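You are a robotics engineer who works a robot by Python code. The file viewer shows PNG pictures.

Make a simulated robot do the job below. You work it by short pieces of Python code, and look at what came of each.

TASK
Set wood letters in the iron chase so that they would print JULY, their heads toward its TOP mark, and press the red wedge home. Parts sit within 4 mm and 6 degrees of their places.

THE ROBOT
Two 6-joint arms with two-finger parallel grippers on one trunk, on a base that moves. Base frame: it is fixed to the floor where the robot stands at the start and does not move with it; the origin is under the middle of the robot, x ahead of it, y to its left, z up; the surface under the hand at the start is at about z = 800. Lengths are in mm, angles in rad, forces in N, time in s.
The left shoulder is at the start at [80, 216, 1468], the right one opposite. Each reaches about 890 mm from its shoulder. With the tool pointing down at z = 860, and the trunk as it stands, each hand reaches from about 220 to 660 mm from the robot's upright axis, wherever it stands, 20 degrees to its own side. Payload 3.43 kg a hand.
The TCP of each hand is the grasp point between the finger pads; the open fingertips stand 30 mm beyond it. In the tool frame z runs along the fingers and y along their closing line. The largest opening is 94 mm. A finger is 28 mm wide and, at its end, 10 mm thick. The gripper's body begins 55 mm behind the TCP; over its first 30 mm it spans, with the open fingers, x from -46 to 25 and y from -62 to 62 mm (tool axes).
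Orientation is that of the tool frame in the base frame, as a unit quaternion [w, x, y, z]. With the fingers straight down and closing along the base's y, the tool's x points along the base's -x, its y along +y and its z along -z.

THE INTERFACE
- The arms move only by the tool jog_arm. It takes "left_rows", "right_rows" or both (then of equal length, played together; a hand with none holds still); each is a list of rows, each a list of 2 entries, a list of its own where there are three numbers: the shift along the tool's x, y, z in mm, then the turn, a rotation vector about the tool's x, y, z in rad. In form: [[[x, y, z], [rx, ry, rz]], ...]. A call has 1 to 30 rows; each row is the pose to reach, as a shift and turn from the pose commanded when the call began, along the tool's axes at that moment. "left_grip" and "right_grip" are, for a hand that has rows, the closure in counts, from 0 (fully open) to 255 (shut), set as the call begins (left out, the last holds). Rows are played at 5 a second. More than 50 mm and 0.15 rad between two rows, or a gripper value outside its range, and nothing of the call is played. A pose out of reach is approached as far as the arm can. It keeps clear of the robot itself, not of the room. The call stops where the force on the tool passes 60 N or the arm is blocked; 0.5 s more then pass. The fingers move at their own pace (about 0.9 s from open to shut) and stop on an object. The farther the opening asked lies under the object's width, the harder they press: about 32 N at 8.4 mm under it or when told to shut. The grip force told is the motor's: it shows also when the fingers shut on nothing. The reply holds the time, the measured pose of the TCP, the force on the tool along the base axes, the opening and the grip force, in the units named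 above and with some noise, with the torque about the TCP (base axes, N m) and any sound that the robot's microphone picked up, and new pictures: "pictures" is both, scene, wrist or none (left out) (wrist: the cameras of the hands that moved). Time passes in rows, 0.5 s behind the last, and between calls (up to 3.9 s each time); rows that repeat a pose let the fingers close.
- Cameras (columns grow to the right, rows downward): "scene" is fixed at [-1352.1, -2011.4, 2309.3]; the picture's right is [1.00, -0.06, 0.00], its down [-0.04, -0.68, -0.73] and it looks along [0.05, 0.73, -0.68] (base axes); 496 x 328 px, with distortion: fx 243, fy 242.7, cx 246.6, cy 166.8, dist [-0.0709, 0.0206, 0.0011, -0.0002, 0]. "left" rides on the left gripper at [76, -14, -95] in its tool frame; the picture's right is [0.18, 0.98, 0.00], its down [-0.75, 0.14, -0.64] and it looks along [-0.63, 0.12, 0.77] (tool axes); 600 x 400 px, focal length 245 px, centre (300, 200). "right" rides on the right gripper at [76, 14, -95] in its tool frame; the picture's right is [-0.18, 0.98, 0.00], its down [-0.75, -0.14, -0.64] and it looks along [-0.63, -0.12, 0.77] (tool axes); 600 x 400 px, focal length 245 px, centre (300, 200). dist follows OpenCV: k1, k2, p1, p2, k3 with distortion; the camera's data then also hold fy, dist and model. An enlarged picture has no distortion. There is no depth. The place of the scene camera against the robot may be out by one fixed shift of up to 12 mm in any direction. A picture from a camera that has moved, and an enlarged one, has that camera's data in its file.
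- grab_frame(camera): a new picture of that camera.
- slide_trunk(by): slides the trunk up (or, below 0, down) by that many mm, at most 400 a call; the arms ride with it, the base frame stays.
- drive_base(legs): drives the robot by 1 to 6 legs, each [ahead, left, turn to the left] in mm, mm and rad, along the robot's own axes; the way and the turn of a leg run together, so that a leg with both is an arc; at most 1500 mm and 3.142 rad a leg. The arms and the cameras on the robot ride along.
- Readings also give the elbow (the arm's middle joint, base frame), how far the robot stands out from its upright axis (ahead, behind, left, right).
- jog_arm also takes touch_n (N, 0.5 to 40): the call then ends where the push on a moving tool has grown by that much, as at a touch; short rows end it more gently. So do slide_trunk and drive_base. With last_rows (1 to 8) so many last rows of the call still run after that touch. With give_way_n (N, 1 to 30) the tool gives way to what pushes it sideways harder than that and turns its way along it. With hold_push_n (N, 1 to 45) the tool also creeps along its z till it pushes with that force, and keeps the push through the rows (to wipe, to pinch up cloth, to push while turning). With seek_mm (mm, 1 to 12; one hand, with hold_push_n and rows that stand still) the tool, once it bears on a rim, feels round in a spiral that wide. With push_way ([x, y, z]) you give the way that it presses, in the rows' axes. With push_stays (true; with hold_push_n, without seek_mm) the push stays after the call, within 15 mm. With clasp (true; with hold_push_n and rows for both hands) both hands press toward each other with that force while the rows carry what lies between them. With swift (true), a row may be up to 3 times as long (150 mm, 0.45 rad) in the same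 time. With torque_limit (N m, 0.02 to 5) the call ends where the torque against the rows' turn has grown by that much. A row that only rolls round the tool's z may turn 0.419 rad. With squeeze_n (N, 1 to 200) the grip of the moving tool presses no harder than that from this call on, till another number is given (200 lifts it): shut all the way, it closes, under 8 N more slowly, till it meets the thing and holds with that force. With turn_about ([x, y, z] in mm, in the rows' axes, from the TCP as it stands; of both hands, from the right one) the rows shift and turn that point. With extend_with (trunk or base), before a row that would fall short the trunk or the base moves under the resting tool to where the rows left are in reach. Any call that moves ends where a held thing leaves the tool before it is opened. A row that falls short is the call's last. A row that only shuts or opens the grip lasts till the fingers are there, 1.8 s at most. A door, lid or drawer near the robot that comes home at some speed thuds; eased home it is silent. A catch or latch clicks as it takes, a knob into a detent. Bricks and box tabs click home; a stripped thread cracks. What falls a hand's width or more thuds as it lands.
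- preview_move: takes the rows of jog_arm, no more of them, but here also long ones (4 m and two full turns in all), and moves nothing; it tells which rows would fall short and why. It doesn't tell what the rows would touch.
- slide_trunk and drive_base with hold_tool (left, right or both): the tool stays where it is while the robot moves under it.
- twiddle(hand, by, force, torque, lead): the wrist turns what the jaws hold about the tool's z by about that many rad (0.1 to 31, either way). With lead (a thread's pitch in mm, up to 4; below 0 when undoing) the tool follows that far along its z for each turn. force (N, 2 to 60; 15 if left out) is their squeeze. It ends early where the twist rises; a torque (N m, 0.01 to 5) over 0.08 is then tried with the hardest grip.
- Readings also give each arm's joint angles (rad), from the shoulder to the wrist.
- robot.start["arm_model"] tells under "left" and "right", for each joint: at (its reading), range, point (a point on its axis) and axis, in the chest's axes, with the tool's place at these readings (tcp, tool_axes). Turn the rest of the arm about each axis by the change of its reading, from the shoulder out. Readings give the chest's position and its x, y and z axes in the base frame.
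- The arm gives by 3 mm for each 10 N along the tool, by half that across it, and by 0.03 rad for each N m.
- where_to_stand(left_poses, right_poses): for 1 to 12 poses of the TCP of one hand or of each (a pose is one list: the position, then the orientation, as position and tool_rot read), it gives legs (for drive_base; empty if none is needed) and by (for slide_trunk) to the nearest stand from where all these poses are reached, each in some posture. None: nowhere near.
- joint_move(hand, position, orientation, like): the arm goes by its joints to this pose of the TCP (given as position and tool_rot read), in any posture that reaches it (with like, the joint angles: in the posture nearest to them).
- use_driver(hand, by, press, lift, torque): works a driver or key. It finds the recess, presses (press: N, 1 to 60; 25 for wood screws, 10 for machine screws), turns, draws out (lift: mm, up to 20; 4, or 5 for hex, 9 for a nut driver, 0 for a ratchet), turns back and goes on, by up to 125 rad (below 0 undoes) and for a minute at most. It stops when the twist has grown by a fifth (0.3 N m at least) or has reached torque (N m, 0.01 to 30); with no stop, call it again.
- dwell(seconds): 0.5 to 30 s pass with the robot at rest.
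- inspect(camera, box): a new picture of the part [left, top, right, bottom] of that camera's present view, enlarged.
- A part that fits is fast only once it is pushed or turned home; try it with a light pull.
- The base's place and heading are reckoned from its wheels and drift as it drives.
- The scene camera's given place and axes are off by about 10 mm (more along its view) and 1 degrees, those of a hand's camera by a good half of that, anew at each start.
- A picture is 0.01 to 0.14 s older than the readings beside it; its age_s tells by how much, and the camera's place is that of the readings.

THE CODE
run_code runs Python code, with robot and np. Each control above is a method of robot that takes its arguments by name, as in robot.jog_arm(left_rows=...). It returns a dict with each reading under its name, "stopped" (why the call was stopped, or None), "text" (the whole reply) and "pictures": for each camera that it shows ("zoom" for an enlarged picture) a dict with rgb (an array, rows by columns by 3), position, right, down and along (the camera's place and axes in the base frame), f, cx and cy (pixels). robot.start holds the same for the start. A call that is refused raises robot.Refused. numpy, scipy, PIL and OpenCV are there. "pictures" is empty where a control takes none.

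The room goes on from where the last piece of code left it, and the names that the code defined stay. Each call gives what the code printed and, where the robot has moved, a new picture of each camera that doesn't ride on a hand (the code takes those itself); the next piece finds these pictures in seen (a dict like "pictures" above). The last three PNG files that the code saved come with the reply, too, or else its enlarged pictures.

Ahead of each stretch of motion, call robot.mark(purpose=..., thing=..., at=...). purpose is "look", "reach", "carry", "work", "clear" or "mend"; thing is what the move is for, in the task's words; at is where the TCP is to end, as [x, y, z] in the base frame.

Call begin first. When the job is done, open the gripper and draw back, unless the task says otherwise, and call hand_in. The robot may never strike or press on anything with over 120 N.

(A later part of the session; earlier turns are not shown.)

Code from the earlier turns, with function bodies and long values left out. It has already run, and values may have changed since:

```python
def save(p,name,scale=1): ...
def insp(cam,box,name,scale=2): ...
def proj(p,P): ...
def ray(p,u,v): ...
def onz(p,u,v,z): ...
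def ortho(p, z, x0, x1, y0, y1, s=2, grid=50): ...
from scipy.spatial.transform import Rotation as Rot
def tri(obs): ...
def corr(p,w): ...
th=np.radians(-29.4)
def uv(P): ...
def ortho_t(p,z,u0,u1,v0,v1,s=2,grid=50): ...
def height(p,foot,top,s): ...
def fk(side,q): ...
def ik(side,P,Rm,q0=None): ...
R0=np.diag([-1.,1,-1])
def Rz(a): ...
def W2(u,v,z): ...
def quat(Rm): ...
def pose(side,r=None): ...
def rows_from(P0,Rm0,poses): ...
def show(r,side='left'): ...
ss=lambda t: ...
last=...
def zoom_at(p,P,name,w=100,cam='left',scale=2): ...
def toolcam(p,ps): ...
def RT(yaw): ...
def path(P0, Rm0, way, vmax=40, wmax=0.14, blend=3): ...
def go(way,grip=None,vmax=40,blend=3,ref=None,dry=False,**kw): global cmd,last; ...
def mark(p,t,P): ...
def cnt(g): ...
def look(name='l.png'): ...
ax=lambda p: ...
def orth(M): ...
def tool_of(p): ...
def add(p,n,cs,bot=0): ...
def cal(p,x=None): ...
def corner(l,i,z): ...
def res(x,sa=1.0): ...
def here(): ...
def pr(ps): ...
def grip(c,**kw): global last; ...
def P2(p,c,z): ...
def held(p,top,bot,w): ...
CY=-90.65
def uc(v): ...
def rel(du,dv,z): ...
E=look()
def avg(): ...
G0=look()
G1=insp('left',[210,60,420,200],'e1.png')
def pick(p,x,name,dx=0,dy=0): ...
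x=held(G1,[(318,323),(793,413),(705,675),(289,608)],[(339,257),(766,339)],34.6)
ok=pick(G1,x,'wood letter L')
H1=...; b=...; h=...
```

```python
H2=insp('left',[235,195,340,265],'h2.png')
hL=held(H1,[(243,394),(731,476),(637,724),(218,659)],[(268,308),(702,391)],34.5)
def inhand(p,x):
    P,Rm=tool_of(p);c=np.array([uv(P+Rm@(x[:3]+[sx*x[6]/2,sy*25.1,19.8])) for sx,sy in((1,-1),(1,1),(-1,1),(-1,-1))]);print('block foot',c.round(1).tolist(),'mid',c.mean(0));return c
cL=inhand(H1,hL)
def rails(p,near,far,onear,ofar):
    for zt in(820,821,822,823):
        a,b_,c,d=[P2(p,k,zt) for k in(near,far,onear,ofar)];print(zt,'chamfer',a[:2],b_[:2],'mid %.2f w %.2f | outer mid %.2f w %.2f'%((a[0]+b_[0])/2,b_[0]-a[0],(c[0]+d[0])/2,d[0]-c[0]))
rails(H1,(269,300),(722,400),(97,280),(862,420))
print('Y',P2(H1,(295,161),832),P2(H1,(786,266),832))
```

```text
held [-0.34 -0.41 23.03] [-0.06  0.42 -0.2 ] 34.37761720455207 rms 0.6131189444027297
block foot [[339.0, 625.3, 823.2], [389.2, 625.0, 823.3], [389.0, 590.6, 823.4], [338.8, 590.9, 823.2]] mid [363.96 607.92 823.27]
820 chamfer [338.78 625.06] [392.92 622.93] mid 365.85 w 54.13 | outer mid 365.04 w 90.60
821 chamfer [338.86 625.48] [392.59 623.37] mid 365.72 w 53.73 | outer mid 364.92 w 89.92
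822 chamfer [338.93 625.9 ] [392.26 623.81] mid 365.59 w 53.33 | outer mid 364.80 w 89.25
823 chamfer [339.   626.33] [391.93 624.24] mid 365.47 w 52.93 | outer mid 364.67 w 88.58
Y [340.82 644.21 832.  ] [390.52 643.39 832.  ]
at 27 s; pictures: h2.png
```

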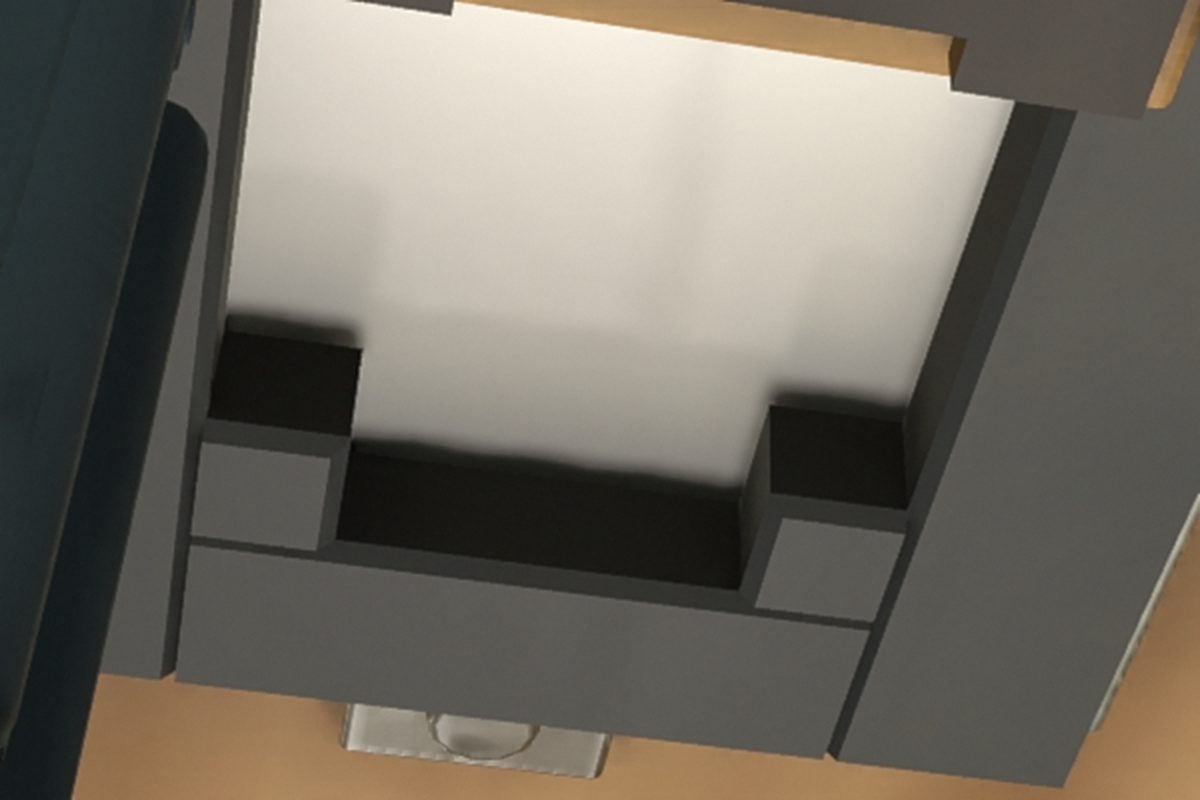

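```python
for zt in(820,821):
    print(zt,'blocks foot',[P2(H2,c,zt-10)[:2] for c in((226,331),(361,349),(770,406),(903,422))],'wall foot',[P2(H2,c,zt-10)[:2] for c in((352,453),(738,502))])
    print('  wall top',[P2(H2,c,zt-1.5)[:2] for c in((338,540),(739,589))],'blocks top',[P2(H2,c,zt-1.5)[:2] for c in((208,418),(351,436),(771,493),(907,511))],'flat',[P2(H2,c,zt)[:2] for c in((331,458),(317,549),(785,518),(755,606),(191,546),(869,630))])
h=avg();b=uv(h[0])
go([(rel(1.5,4,865.3),RT(CY),4),(rel(1.6,10,854.5),RT(CY),5),(rel(1.7,19.8,854),RT(CY),3.5)],ref=h,blend=1,touch_n=7)
H3=insp('left',[210,60,450,220],'h1.png');pr(tool_of(H3))
```

```text
820 blocks foot [array([339.02, 529.97]), array([348.95, 529.93]), array([379.82, 529.54]), array([390.05, 529.69])] wall foot [array([349.42, 518.44]), array([379.47, 518.4 ])]
  wall top [array([349.3 , 518.31]), array([379.57, 518.31])] blocks top [array([338.94, 529.83]), array([349.12, 529.84]), array([379.84, 529.43]), array([390.04, 529.35])] flat [array([347.94, 528.94]), array([347.87, 518.82]), array([381.03, 528.62]), array([380.78, 518.39]), array([338.74, 517.43]), array([389.81, 517.21])]
821 blocks foot [array([339.08, 531.03]), array([348.95, 530.99]), array([379.6, 530.6]), array([389.76, 530.74])] wall foot [array([349.42, 519.58]), array([379.26, 519.53])]
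  wall top [array([349.29, 519.52]), array([379.35, 519.51])] blocks top [array([339.01, 530.95]), array([349.12, 530.96]), array([379.61, 530.55]), array([389.74, 530.47])] flat [array([347.95, 530.08]), array([347.87, 520.03]), array([380.79, 529.76]), array([380.54, 519.61]), array([338.81, 518.65]), array([389.5 , 518.43])]
t 29.1 stop None | uvz [364.67 625.36 856.5 ] yaw,tilts [-90.76  -0.04  -0.16] F [ 2.17 -4.86 -0.3 ] T [-0.21 -0.    0.02] gap 49.4 32.2 chest [94.9, 11.7, 1467.1] 
tool [364.47 626.7  856.86] [-90.94   0.08  -0.06]
at 29 s; pictures: scene, h1.png
```

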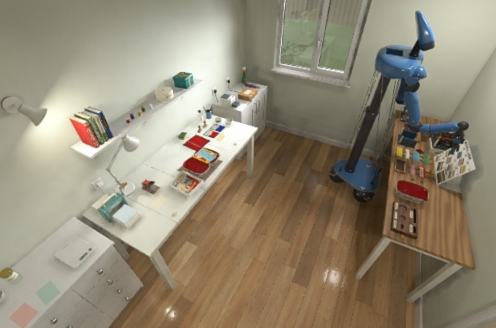

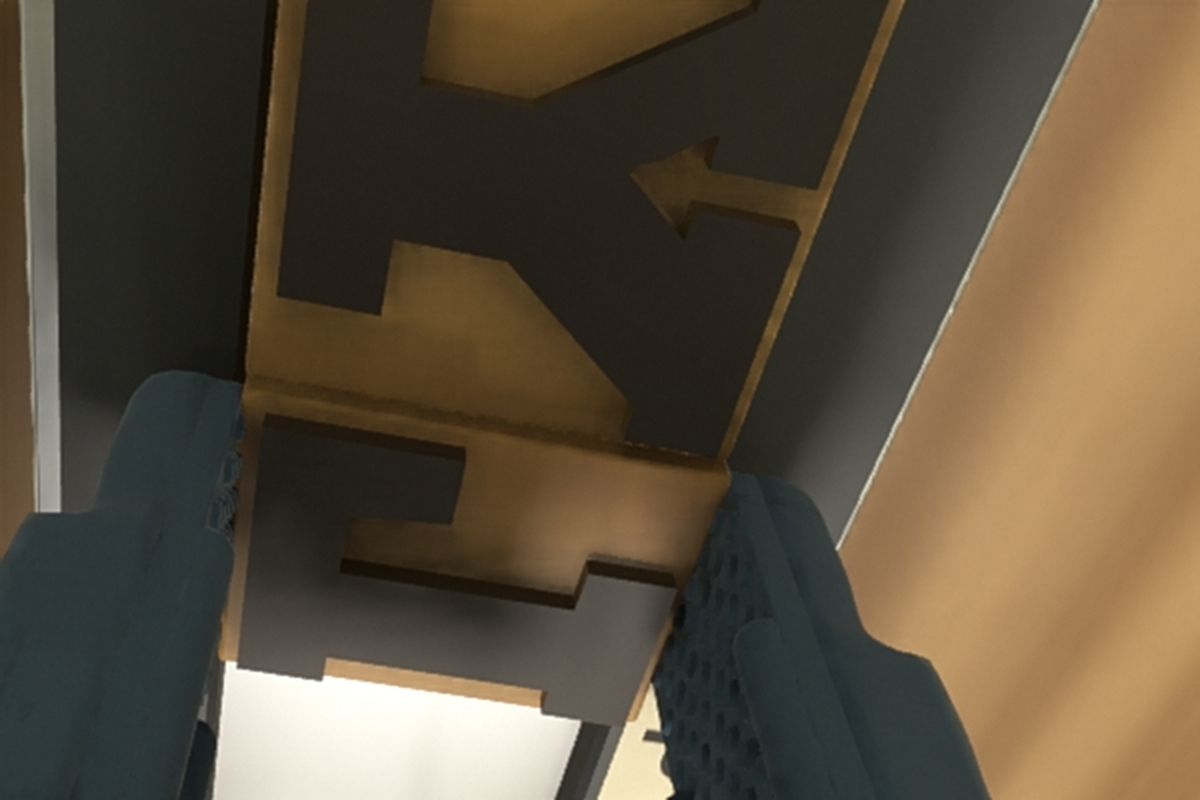

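```python
h=avg();b=uv(h[0])
go([(rel(0.3,-1.5,b[2]-1.8),h[1],2)],ref=h,blend=.5)
H4=insp('left',[210,60,450,220],'h1.png')
h=avg();b=uv(h[0])
mark('clear','wood letter L',rel(0,0,890))
grip(cnt(56))
mark('reach','wood letter U',W2(643.5,382,855))
go([(rel(0,0,893),RT(CY),22),(W2(560,510,910),RT(-88)),(W2(638,392,903),RT(-87)),(W2(644,382,885),RT(-86.8),20)],vmax=46,ref=h)
I0=look();pr(tool_of(I0))
I1=insp('left',[210,60,420,200],'e1.png')
```

```text
t 29.7 stop None | uvz [364.84 627.51 856.8 ] yaw,tilts [-90.76   0.1    0.06] F [ 0.34 -4.06  1.9 ] T [-0.16 -0.01  0.04] gap 49.4 32.7 chest [97.8, 12.0, 1467.6] 
t 30.9 stop None | uvz [365.66 627.06 855.2 ] yaw,tilts [-90.75   0.02  -0.26] F [-0.43  0.56 -0.5 ] T [ 0.02  0.03 -0.03] gap 55.6 0.1 chest [97.6, 11.9, 1467.0] 
t 34.2 stop None | uvz [645.46 383.1  884.4 ] yaw,tilts [-86.75   0.04   0.41] F [0.08 0.27 0.1 ] T [-0.01  0.    0.03] gap 55.6 0.0 chest [97.4, 11.9, 1467.1] 
tool [643.97 381.68 883.24] [-86.84   0.14   0.47]
at 34 s; pictures: scene, h1.png, l.png, e1.png
```

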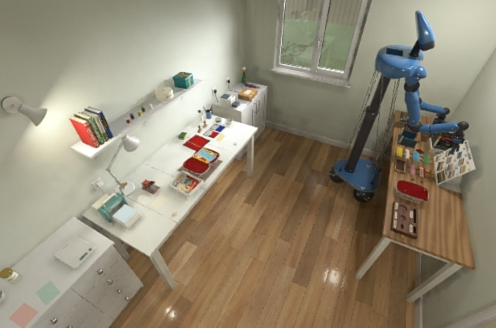

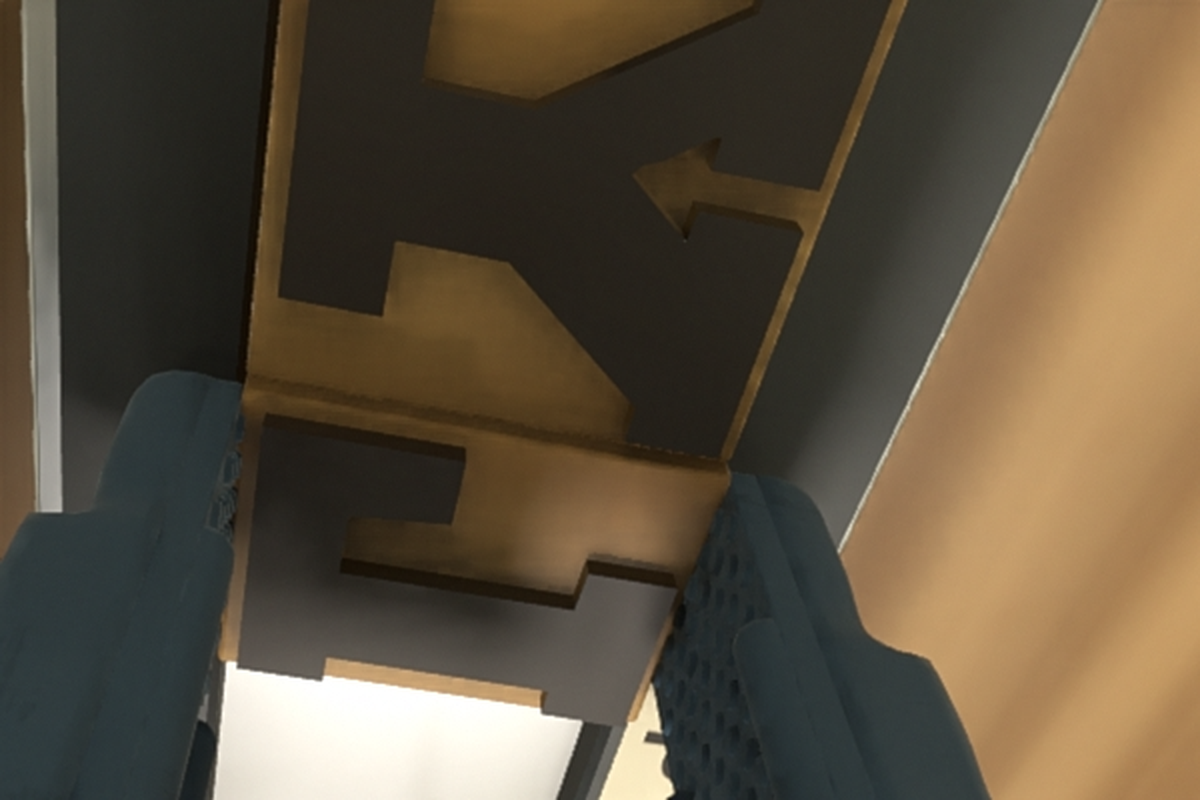

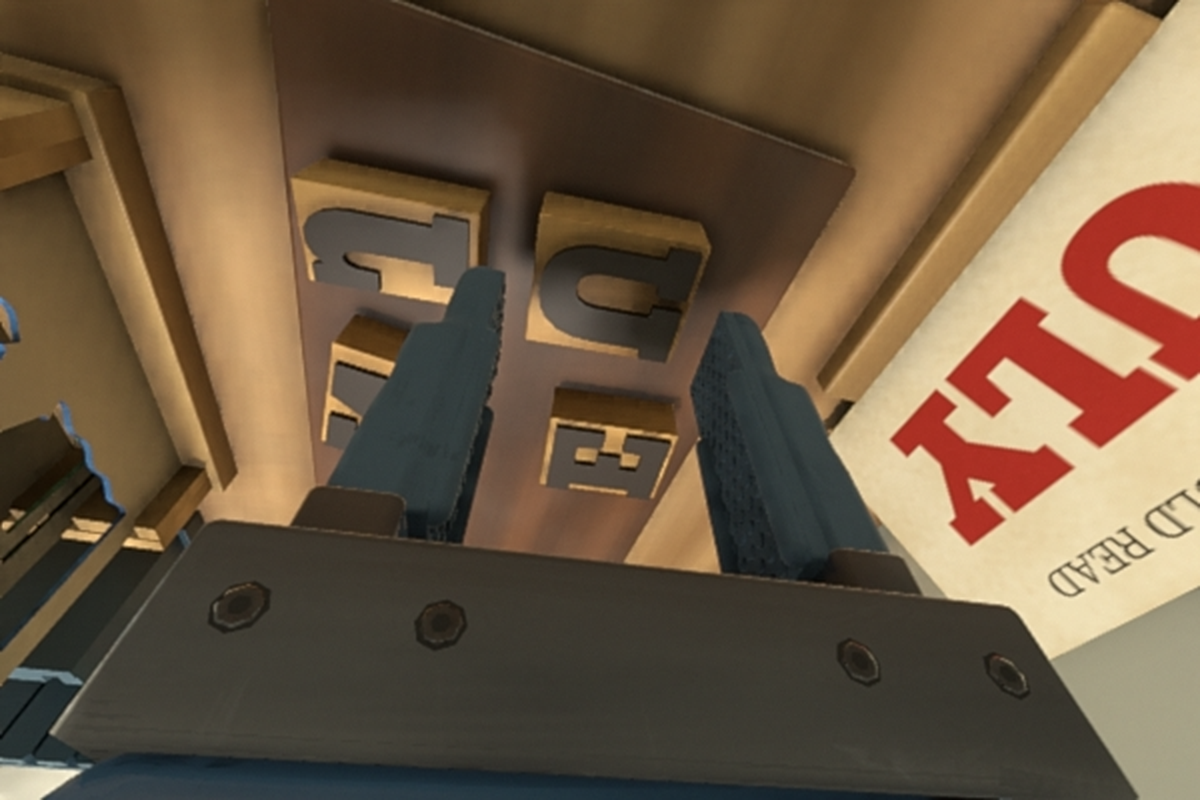

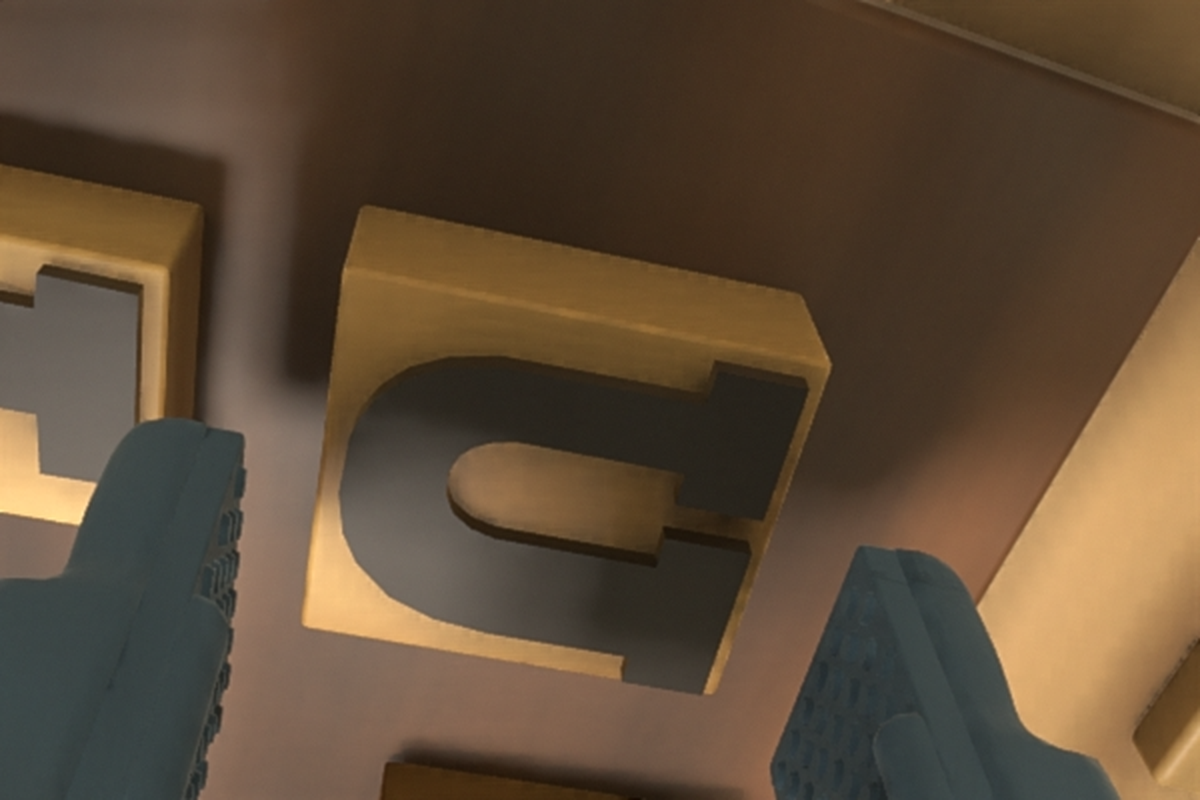

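```python
x=held(I1,[(344,263),(833,364),(714,696),(303,626)],[(363,203),(803,294)],42.4)
ok=pick(I1,x,'wood letter U')
if ok:
    grip(255)
    I2=insp('left',[210,60,420,200],'e1.png')
    if 48<last['left_finger_gap']<52:
        h=avg();b=uv(h[0])
        mark('carry','wood letter U',W2(uc(589)+1.5,589,854))
        go([(rel(0,0,897),RT(-87),22),(W2(565,505,908),RT(-88)),(W2(385,566,900),RT(CY)),(W2(uc(574)+1.5,572,884),RT(CY),20),(W2(uc(574)+1.5,574,871),RT(CY),10)],vmax=46,ref=h)
        H=look();pr(tool_of(H))
        J1=insp('left',[210,60,450,220],'h1.png')
```

```text
held [ 2.08  1.87 50.07] [-0.27 -0.19  0.17] 42.49954870894142 rms 0.4083751855113143
target [645.6  384.27 854.99] -87.01270709617644
t 35.5 stop None | uvz [648.3  384.58 855.6 ] yaw,tilts [-86.84  -0.1   -0.06] F [-0.36  0.03 -0.2 ] T [ 0.02  0.05 -0.01] gap 55.6 0.0 chest [97.6, 11.8, 1467.1] 
t 36.8 stop None | uvz [648.4  384.41 856.1 ] yaw,tilts [-87.16  -0.15  -0.21] F [-0.23  1.02  0.3 ] T [-0.02  0.01  0.01] gap 49.7 32.2 chest [97.4, 11.8, 1467.1] 
t 40.4 stop None | uvz [362.33 574.11 867.9 ] yaw,tilts [-90.76  -0.3   -0.18] F [0.35 0.2  0.2 ] T [-0.01 -0.   -0.02] gap 49.7 32.6 chest [97.5, 11.9, 1467.1] 
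tool [363.72 573.52 868.69] [-90.66  -0.11  -0.05]
at 40 s; pictures: scene, e1.png, l.png, h1.png
```

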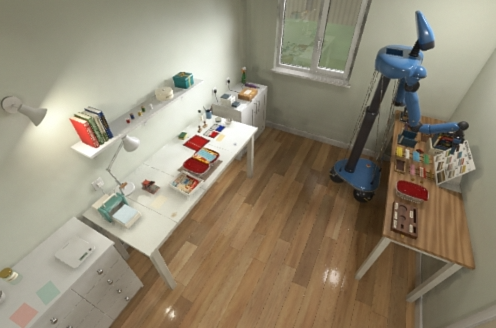

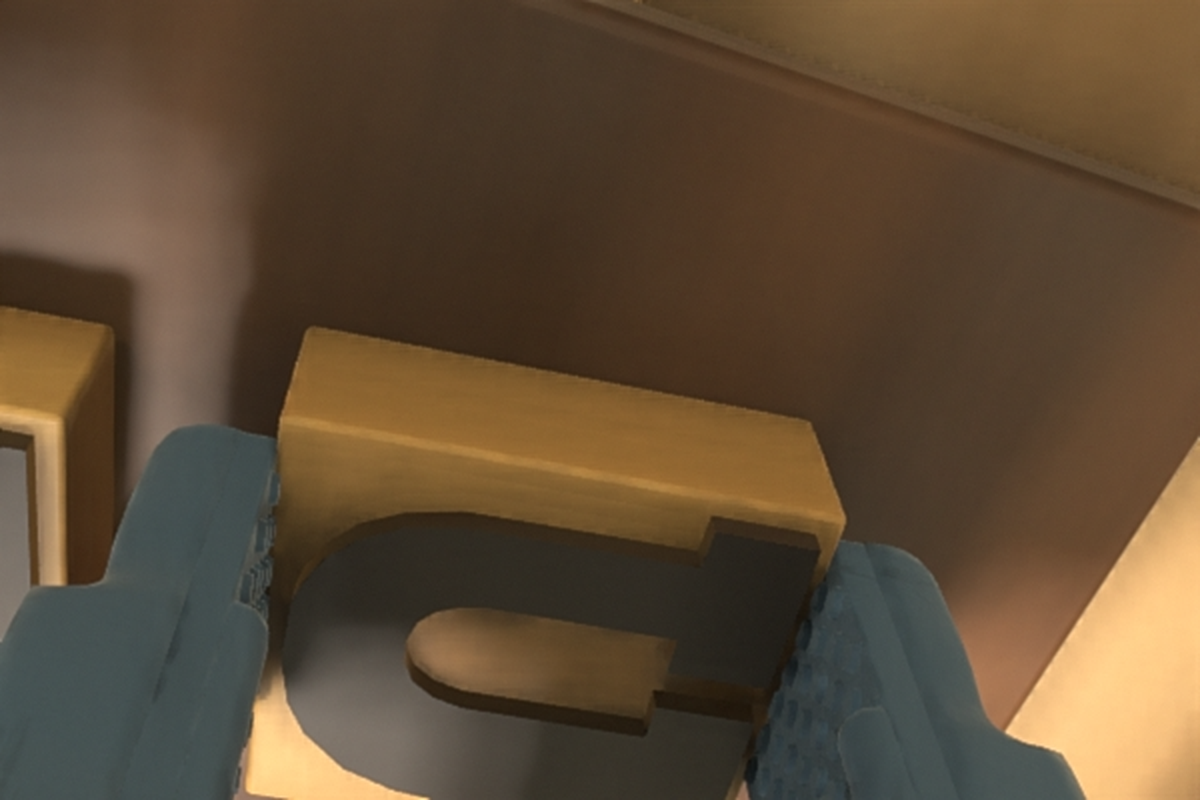

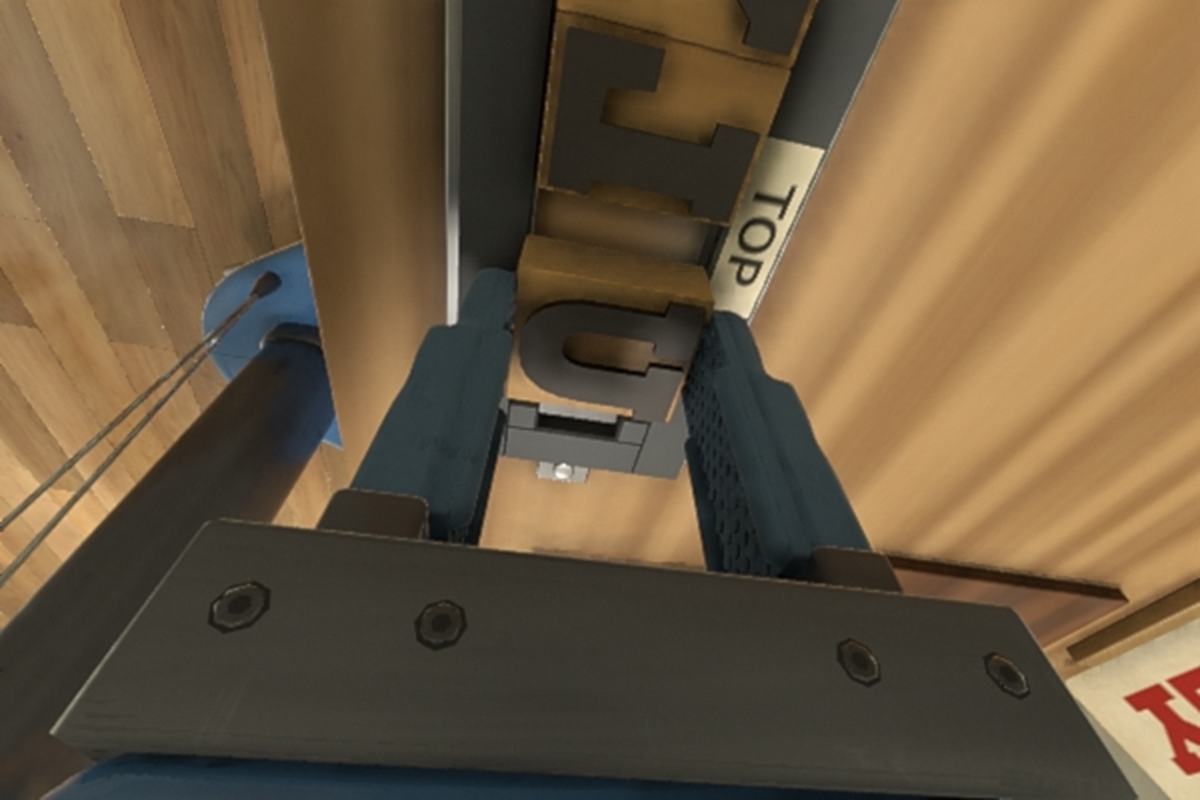

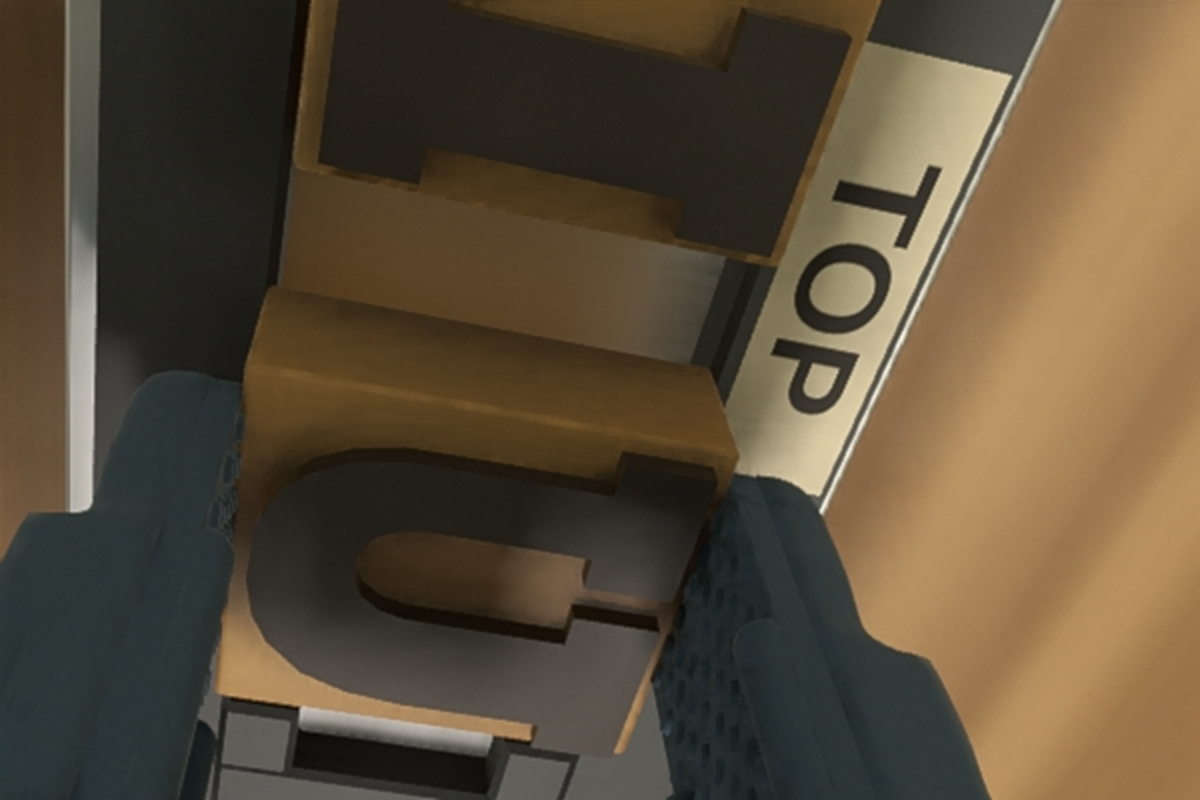

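```python
hU=held(J1,[(245,363),(740,457),(623,754),(215,693)],[(270,284),(709,368)],42.4)
cU=inhand(J1,hU)
rails(J1,(268,284),(722,392),(96,280),(860,420))
for z in(831,832,833):print('L',P2(J1,(293,169),z),P2(J1,(778,268),z))
```

```text
held [-1.54 -0.51 23.06] [-0.11  0.45  0.04] 42.33848504942492 rms 0.4524602276147174
block foot [[338.4, 593.4, 825.8], [388.6, 592.8, 825.9], [388.1, 550.5, 825.9], [337.9, 551.1, 825.8]] mid [363.28 571.94 825.83]
820 chamfer [337.84 591.16] [392.93 587.87] mid 365.38 w 55.09 | outer mid 364.67 w 92.20
821 chamfer [337.92 591.57] [392.61 588.3 ] mid 365.26 w 54.69 | outer mid 364.56 w 91.53
822 chamfer [337.99 591.98] [392.29 588.73] mid 365.14 w 54.29 | outer mid 364.44 w 90.86
823 chamfer [338.07 592.39] [391.96 589.16] mid 365.02 w 53.89 | outer mid 364.32 w 90.19
L [340.11 607.64 831.  ] [390.64 606.97 831.  ]
L [340.18 607.96 832.  ] [390.31 607.29 832.  ]
L [340.24 608.27 833.  ] [389.98 607.61 833.  ]
at 40 s; pictures: none, as the robot has not moved
```

```python
h=avg();b=uv(h[0])
go([(rel(1.5,3,b[2]-2.5),RT(CY),4),(rel(1.6,8,b[2]-13.3),RT(CY),5),(rel(1.7,14.8,b[2]-14.4),RT(CY),3)],ref=h,blend=1,touch_n=7)
J2=insp('left',[210,60,450,220],'h1.png');pr(tool_of(J2))
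```

```text
t 42.2 stop None | uvz [364.89 586.68 854.7 ] yaw,tilts [-90.6   -0.04  -0.16] F [-2.41 -1.01  0.5 ] T [-0.03  0.14  0.04] gap 49.7 32.1 chest [96.2, 12.0, 1466.7] 
tool [365.02 587.01 854.48] [-90.61  -0.02  -0.28]
at 42 s; pictures: scene, h1.png
```

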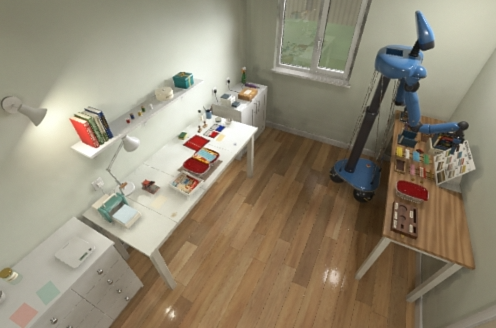

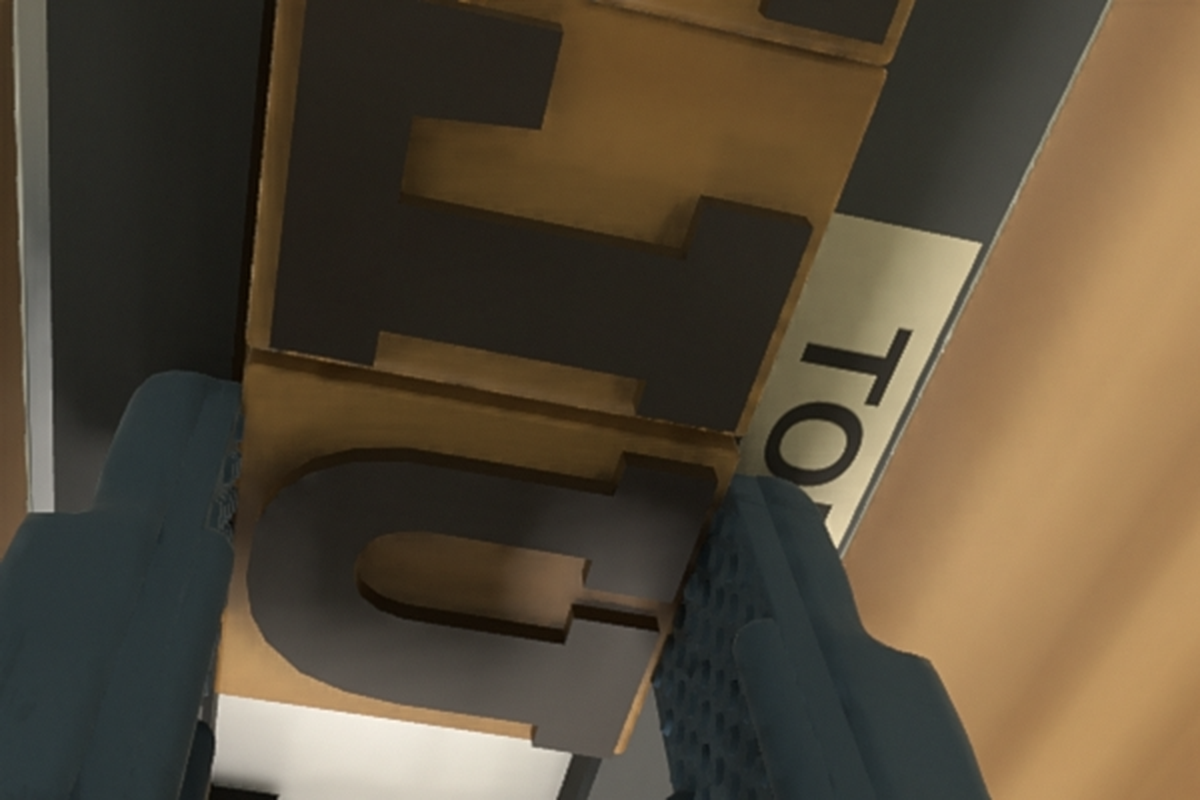

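```python
h=avg();b=uv(h[0])
mark('clear','wood letter U',rel(0,0,890))
grip(cnt(60))
mark('reach','wood letter J',W2(577,381,855))
go([(rel(0,0,893),RT(CY),22),(W2(555,510,908),RT(-88)),(W2(576,395,902),RT(-87)),(W2(577,382,885),RT(-86.8),20)],vmax=46,ref=h)
I0=look();pr(tool_of(I0))
I1=insp('left',[210,60,420,200],'e1.png')
```

```text
t 43.2 stop None | uvz [367.51 587.93 854.6 ] yaw,tilts [-90.6   -0.04  -0.16] F [-0.58  0.82  0.6 ] T [ 0.   -0.01  0.04] gap 59.5 0.0 chest [97.9, 12.7, 1467.8] 
t 46.1 stop None | uvz [576.56 383.76 884.  ] yaw,tilts [-86.75  -0.01   0.26] F [-0.44 -1.05  0.  ] T [ 0.01  0.05 -0.01] gap 59.5 0.1 chest [98.0, 12.6, 1467.8] 
tool [577.64 383.17 884.85] [-86.84  -0.07   0.28]
at 46 s; pictures: scene, l.png, e1.png
```

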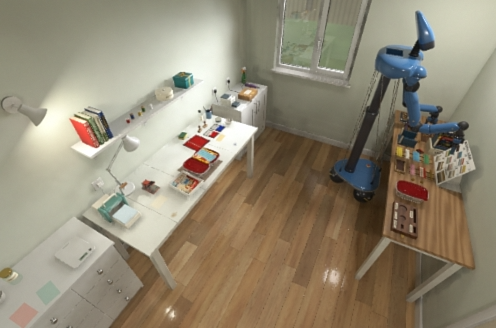

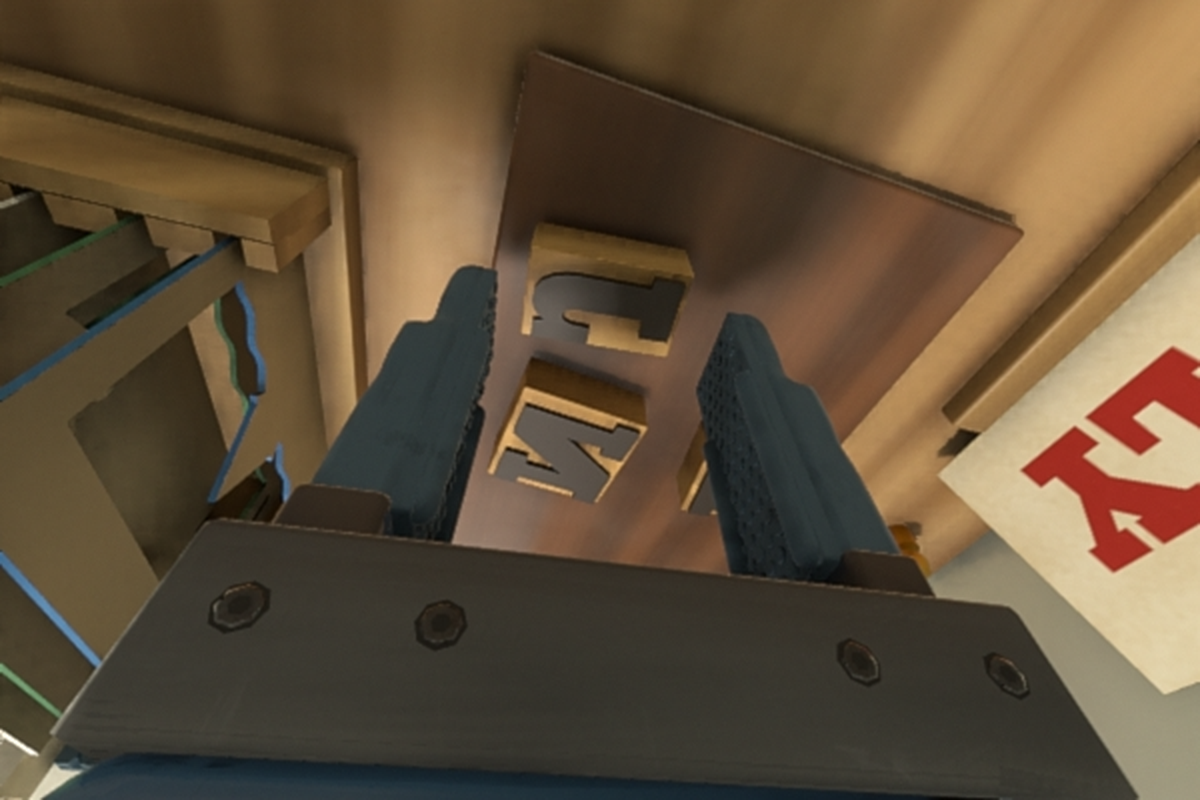

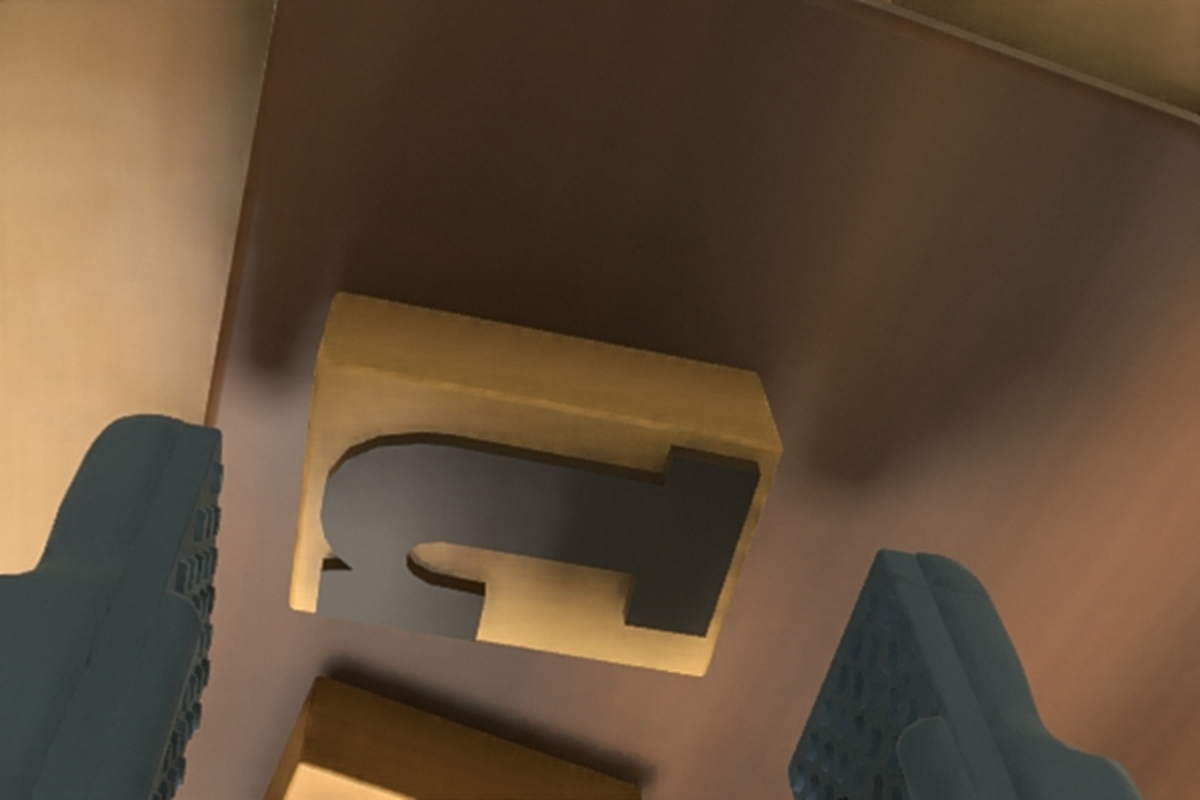

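```python
x=held(I1,[(317,358),(783,448),(705,677),(289,608)],[(338,290),(758,372)],30.4)
ok=pick(I1,x,'wood letter J')
if ok:
    grip(255)
    I2=insp('left',[210,60,420,200],'e1.png')
    if 48<last['left_finger_gap']<52:
        h=avg();b=uv(h[0])
        mark('carry','wood letter J',W2(uc(550)+1.5,550,854))
        go([(rel(0,0,897),RT(-87),22),(W2(545,505,905),RT(-88)),(W2(385,536,898),RT(CY)),(W2(uc(540)+2,539,884),RT(CY),20),(W2(uc(540)+2,541,871),RT(CY),10)],vmax=46,ref=h)
        H=look();pr(tool_of(H))
        K1=insp('left',[210,60,450,220],'h1.png')
```

```text
held [-2.33  0.18 51.18] [-0.07 -0.08  0.06] 30.51283231474613 rms 0.3681731374739029
target [578.01 381.11 855.47] -86.90110378832287
t 47.4 stop None | uvz [577.7  381.53 853.3 ] yaw,tilts [-87.     0.41  -0.04] F [ 0.17 -0.71  0.3 ] T [ 0.    0.01 -0.01] gap 59.5 0.0 chest [97.9, 12.7, 1467.8] 
t 48.6 stop None | uvz [577.86 381.05 854.2 ] yaw,tilts [-87.     0.46   0.12] F [ 0.27 -0.08  0.1 ] T [-0.   -0.04  0.02] gap 49.8 32.4 chest [98.0, 12.7, 1467.7] 
t 51.7 stop None | uvz [362.53 541.16 869.1 ] yaw,tilts [-90.5   -0.3   -0.17] F [-0.21 -0.23 -0.5 ] T [-0.01  0.   -0.01] gap 49.8 31.6 chest [97.9, 12.7, 1467.8] 
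tool [363.38 541.25 869.21] [-90.53  -0.21  -0.12]
at 52 s; pictures: scene, e1.png, l.png, h1.png
```

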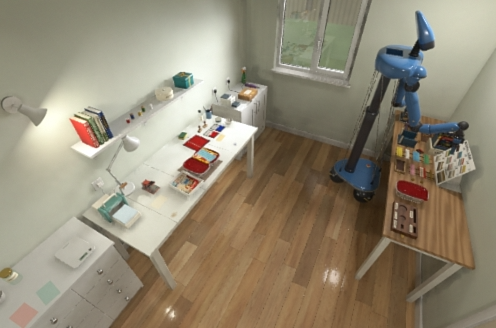

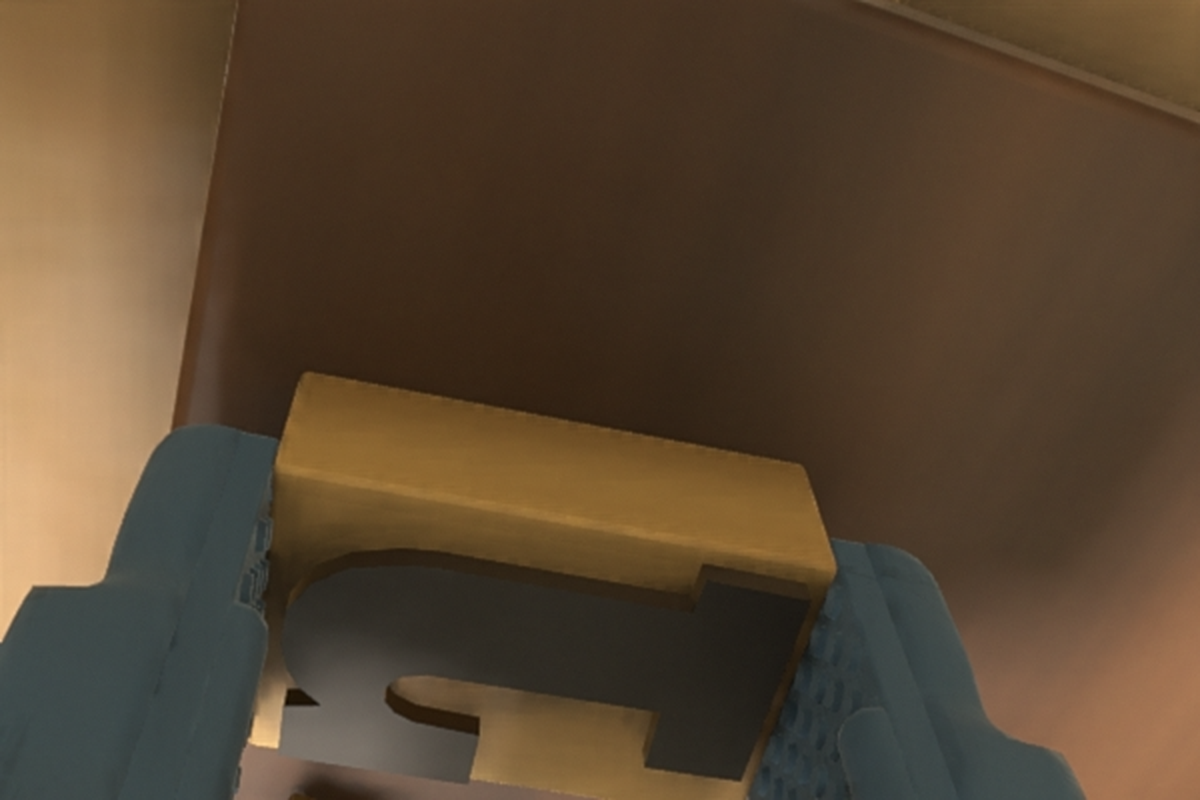

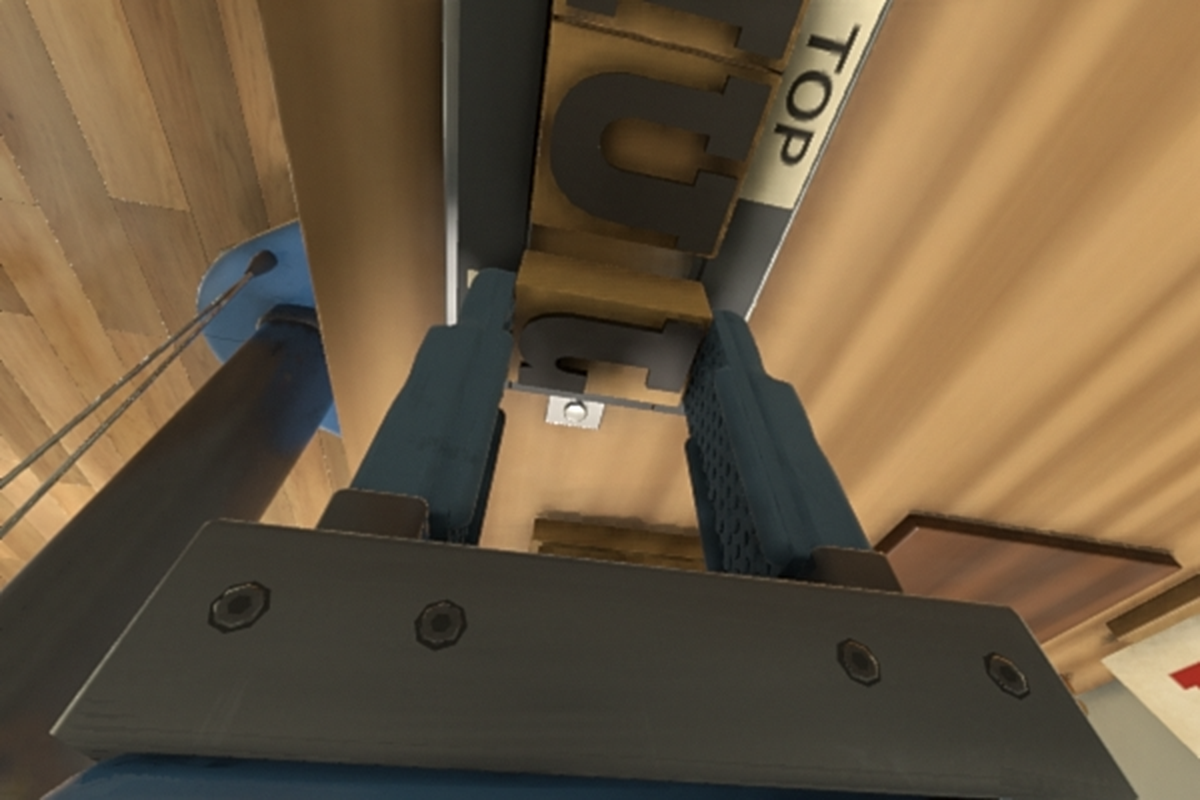

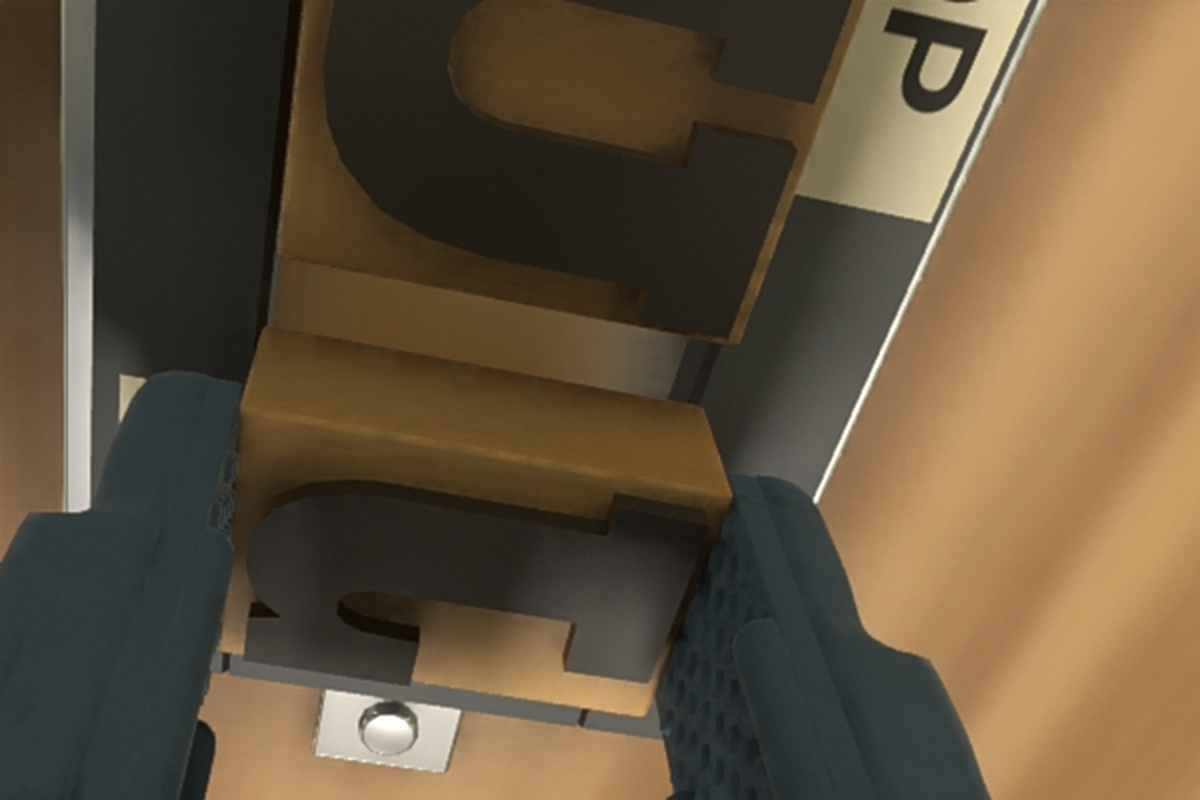

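```python
hJ=held(K1,[(240,410),(733,499),(645,717),(217,651)],[(265,323),(704,405)],30.5)
cJ=inhand(K1,hJ)
rails(K1,(257,320),(702,400),(93,280),(851,420))
for z in(831,832,833):print('U',P2(K1,(277,255),z),P2(K1,(737,346),z))
print('outer end',P2(K1,(225,672),822),P2(K1,(581,727),822),'H2',P2(H2,(168,679),820.7),P2(H2,(831,759),820.7))
```

```text
held [ 0.84 -0.41 20.59] [-0.01  0.73  0.07] 30.470619425273533 rms 0.4931800429910831
block foot [[338.2, 557.5, 828.7], [388.4, 557.0, 828.9], [388.1, 526.5, 828.9], [337.9, 527.0, 828.8]] mid [363.13 542.   828.82]
820 chamfer [336.63 554.09] [390.76 553.91] mid 363.70 w 54.14 | outer mid 363.76 w 91.80
821 chamfer [336.71 554.53] [390.45 554.35] mid 363.58 w 53.74 | outer mid 363.64 w 91.14
822 chamfer [336.79 554.97] [390.14 554.8 ] mid 363.47 w 53.35 | outer mid 363.53 w 90.47
823 chamfer [336.87 555.41] [389.83 555.24] mid 363.35 w 52.96 | outer mid 363.41 w 89.81
U [338.97 566.32 831.  ] [389.09 565.59 831.  ]
U [339.04 566.7  832.  ] [388.77 565.98 832.  ]
U [339.11 567.09 833.  ] [388.44 566.37 833.  ]
outer end [336.7  502.31 822.  ] [388.98 501.47 822.  ] H2 [338.04 502.27 820.7 ] [390.1  501.81 820.7 ]
at 52 s; pictures: none, as the robot has not moved
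```

```python
h=avg();b=uv(h[0])
go([(rel(.3,6.6,b[2]-3.5),RT(CY),4),(rel(.3,6.8,b[2]-16),RT(CY),4.5),(rel(.3,9.6,b[2]-17.2),RT(CY),2)],ref=h,blend=1,touch_n=7)
K2=insp('left',[210,60,450,220],'h1.png');pr(tool_of(K2))
```

```text
t 53.5 stop None | uvz [365.   550.02 852.8 ] yaw,tilts [-90.6   -0.04  -0.16] F [-0.05 -1.75  0.  ] T [-0.06 -0.01 -0.01] gap 49.8 32.5 chest [97.3, 11.7, 1466.9] 
tool [364.33 549.58 852.25] [-90.51   0.02   0.03]
at 54 s; pictures: scene, h1.png
```

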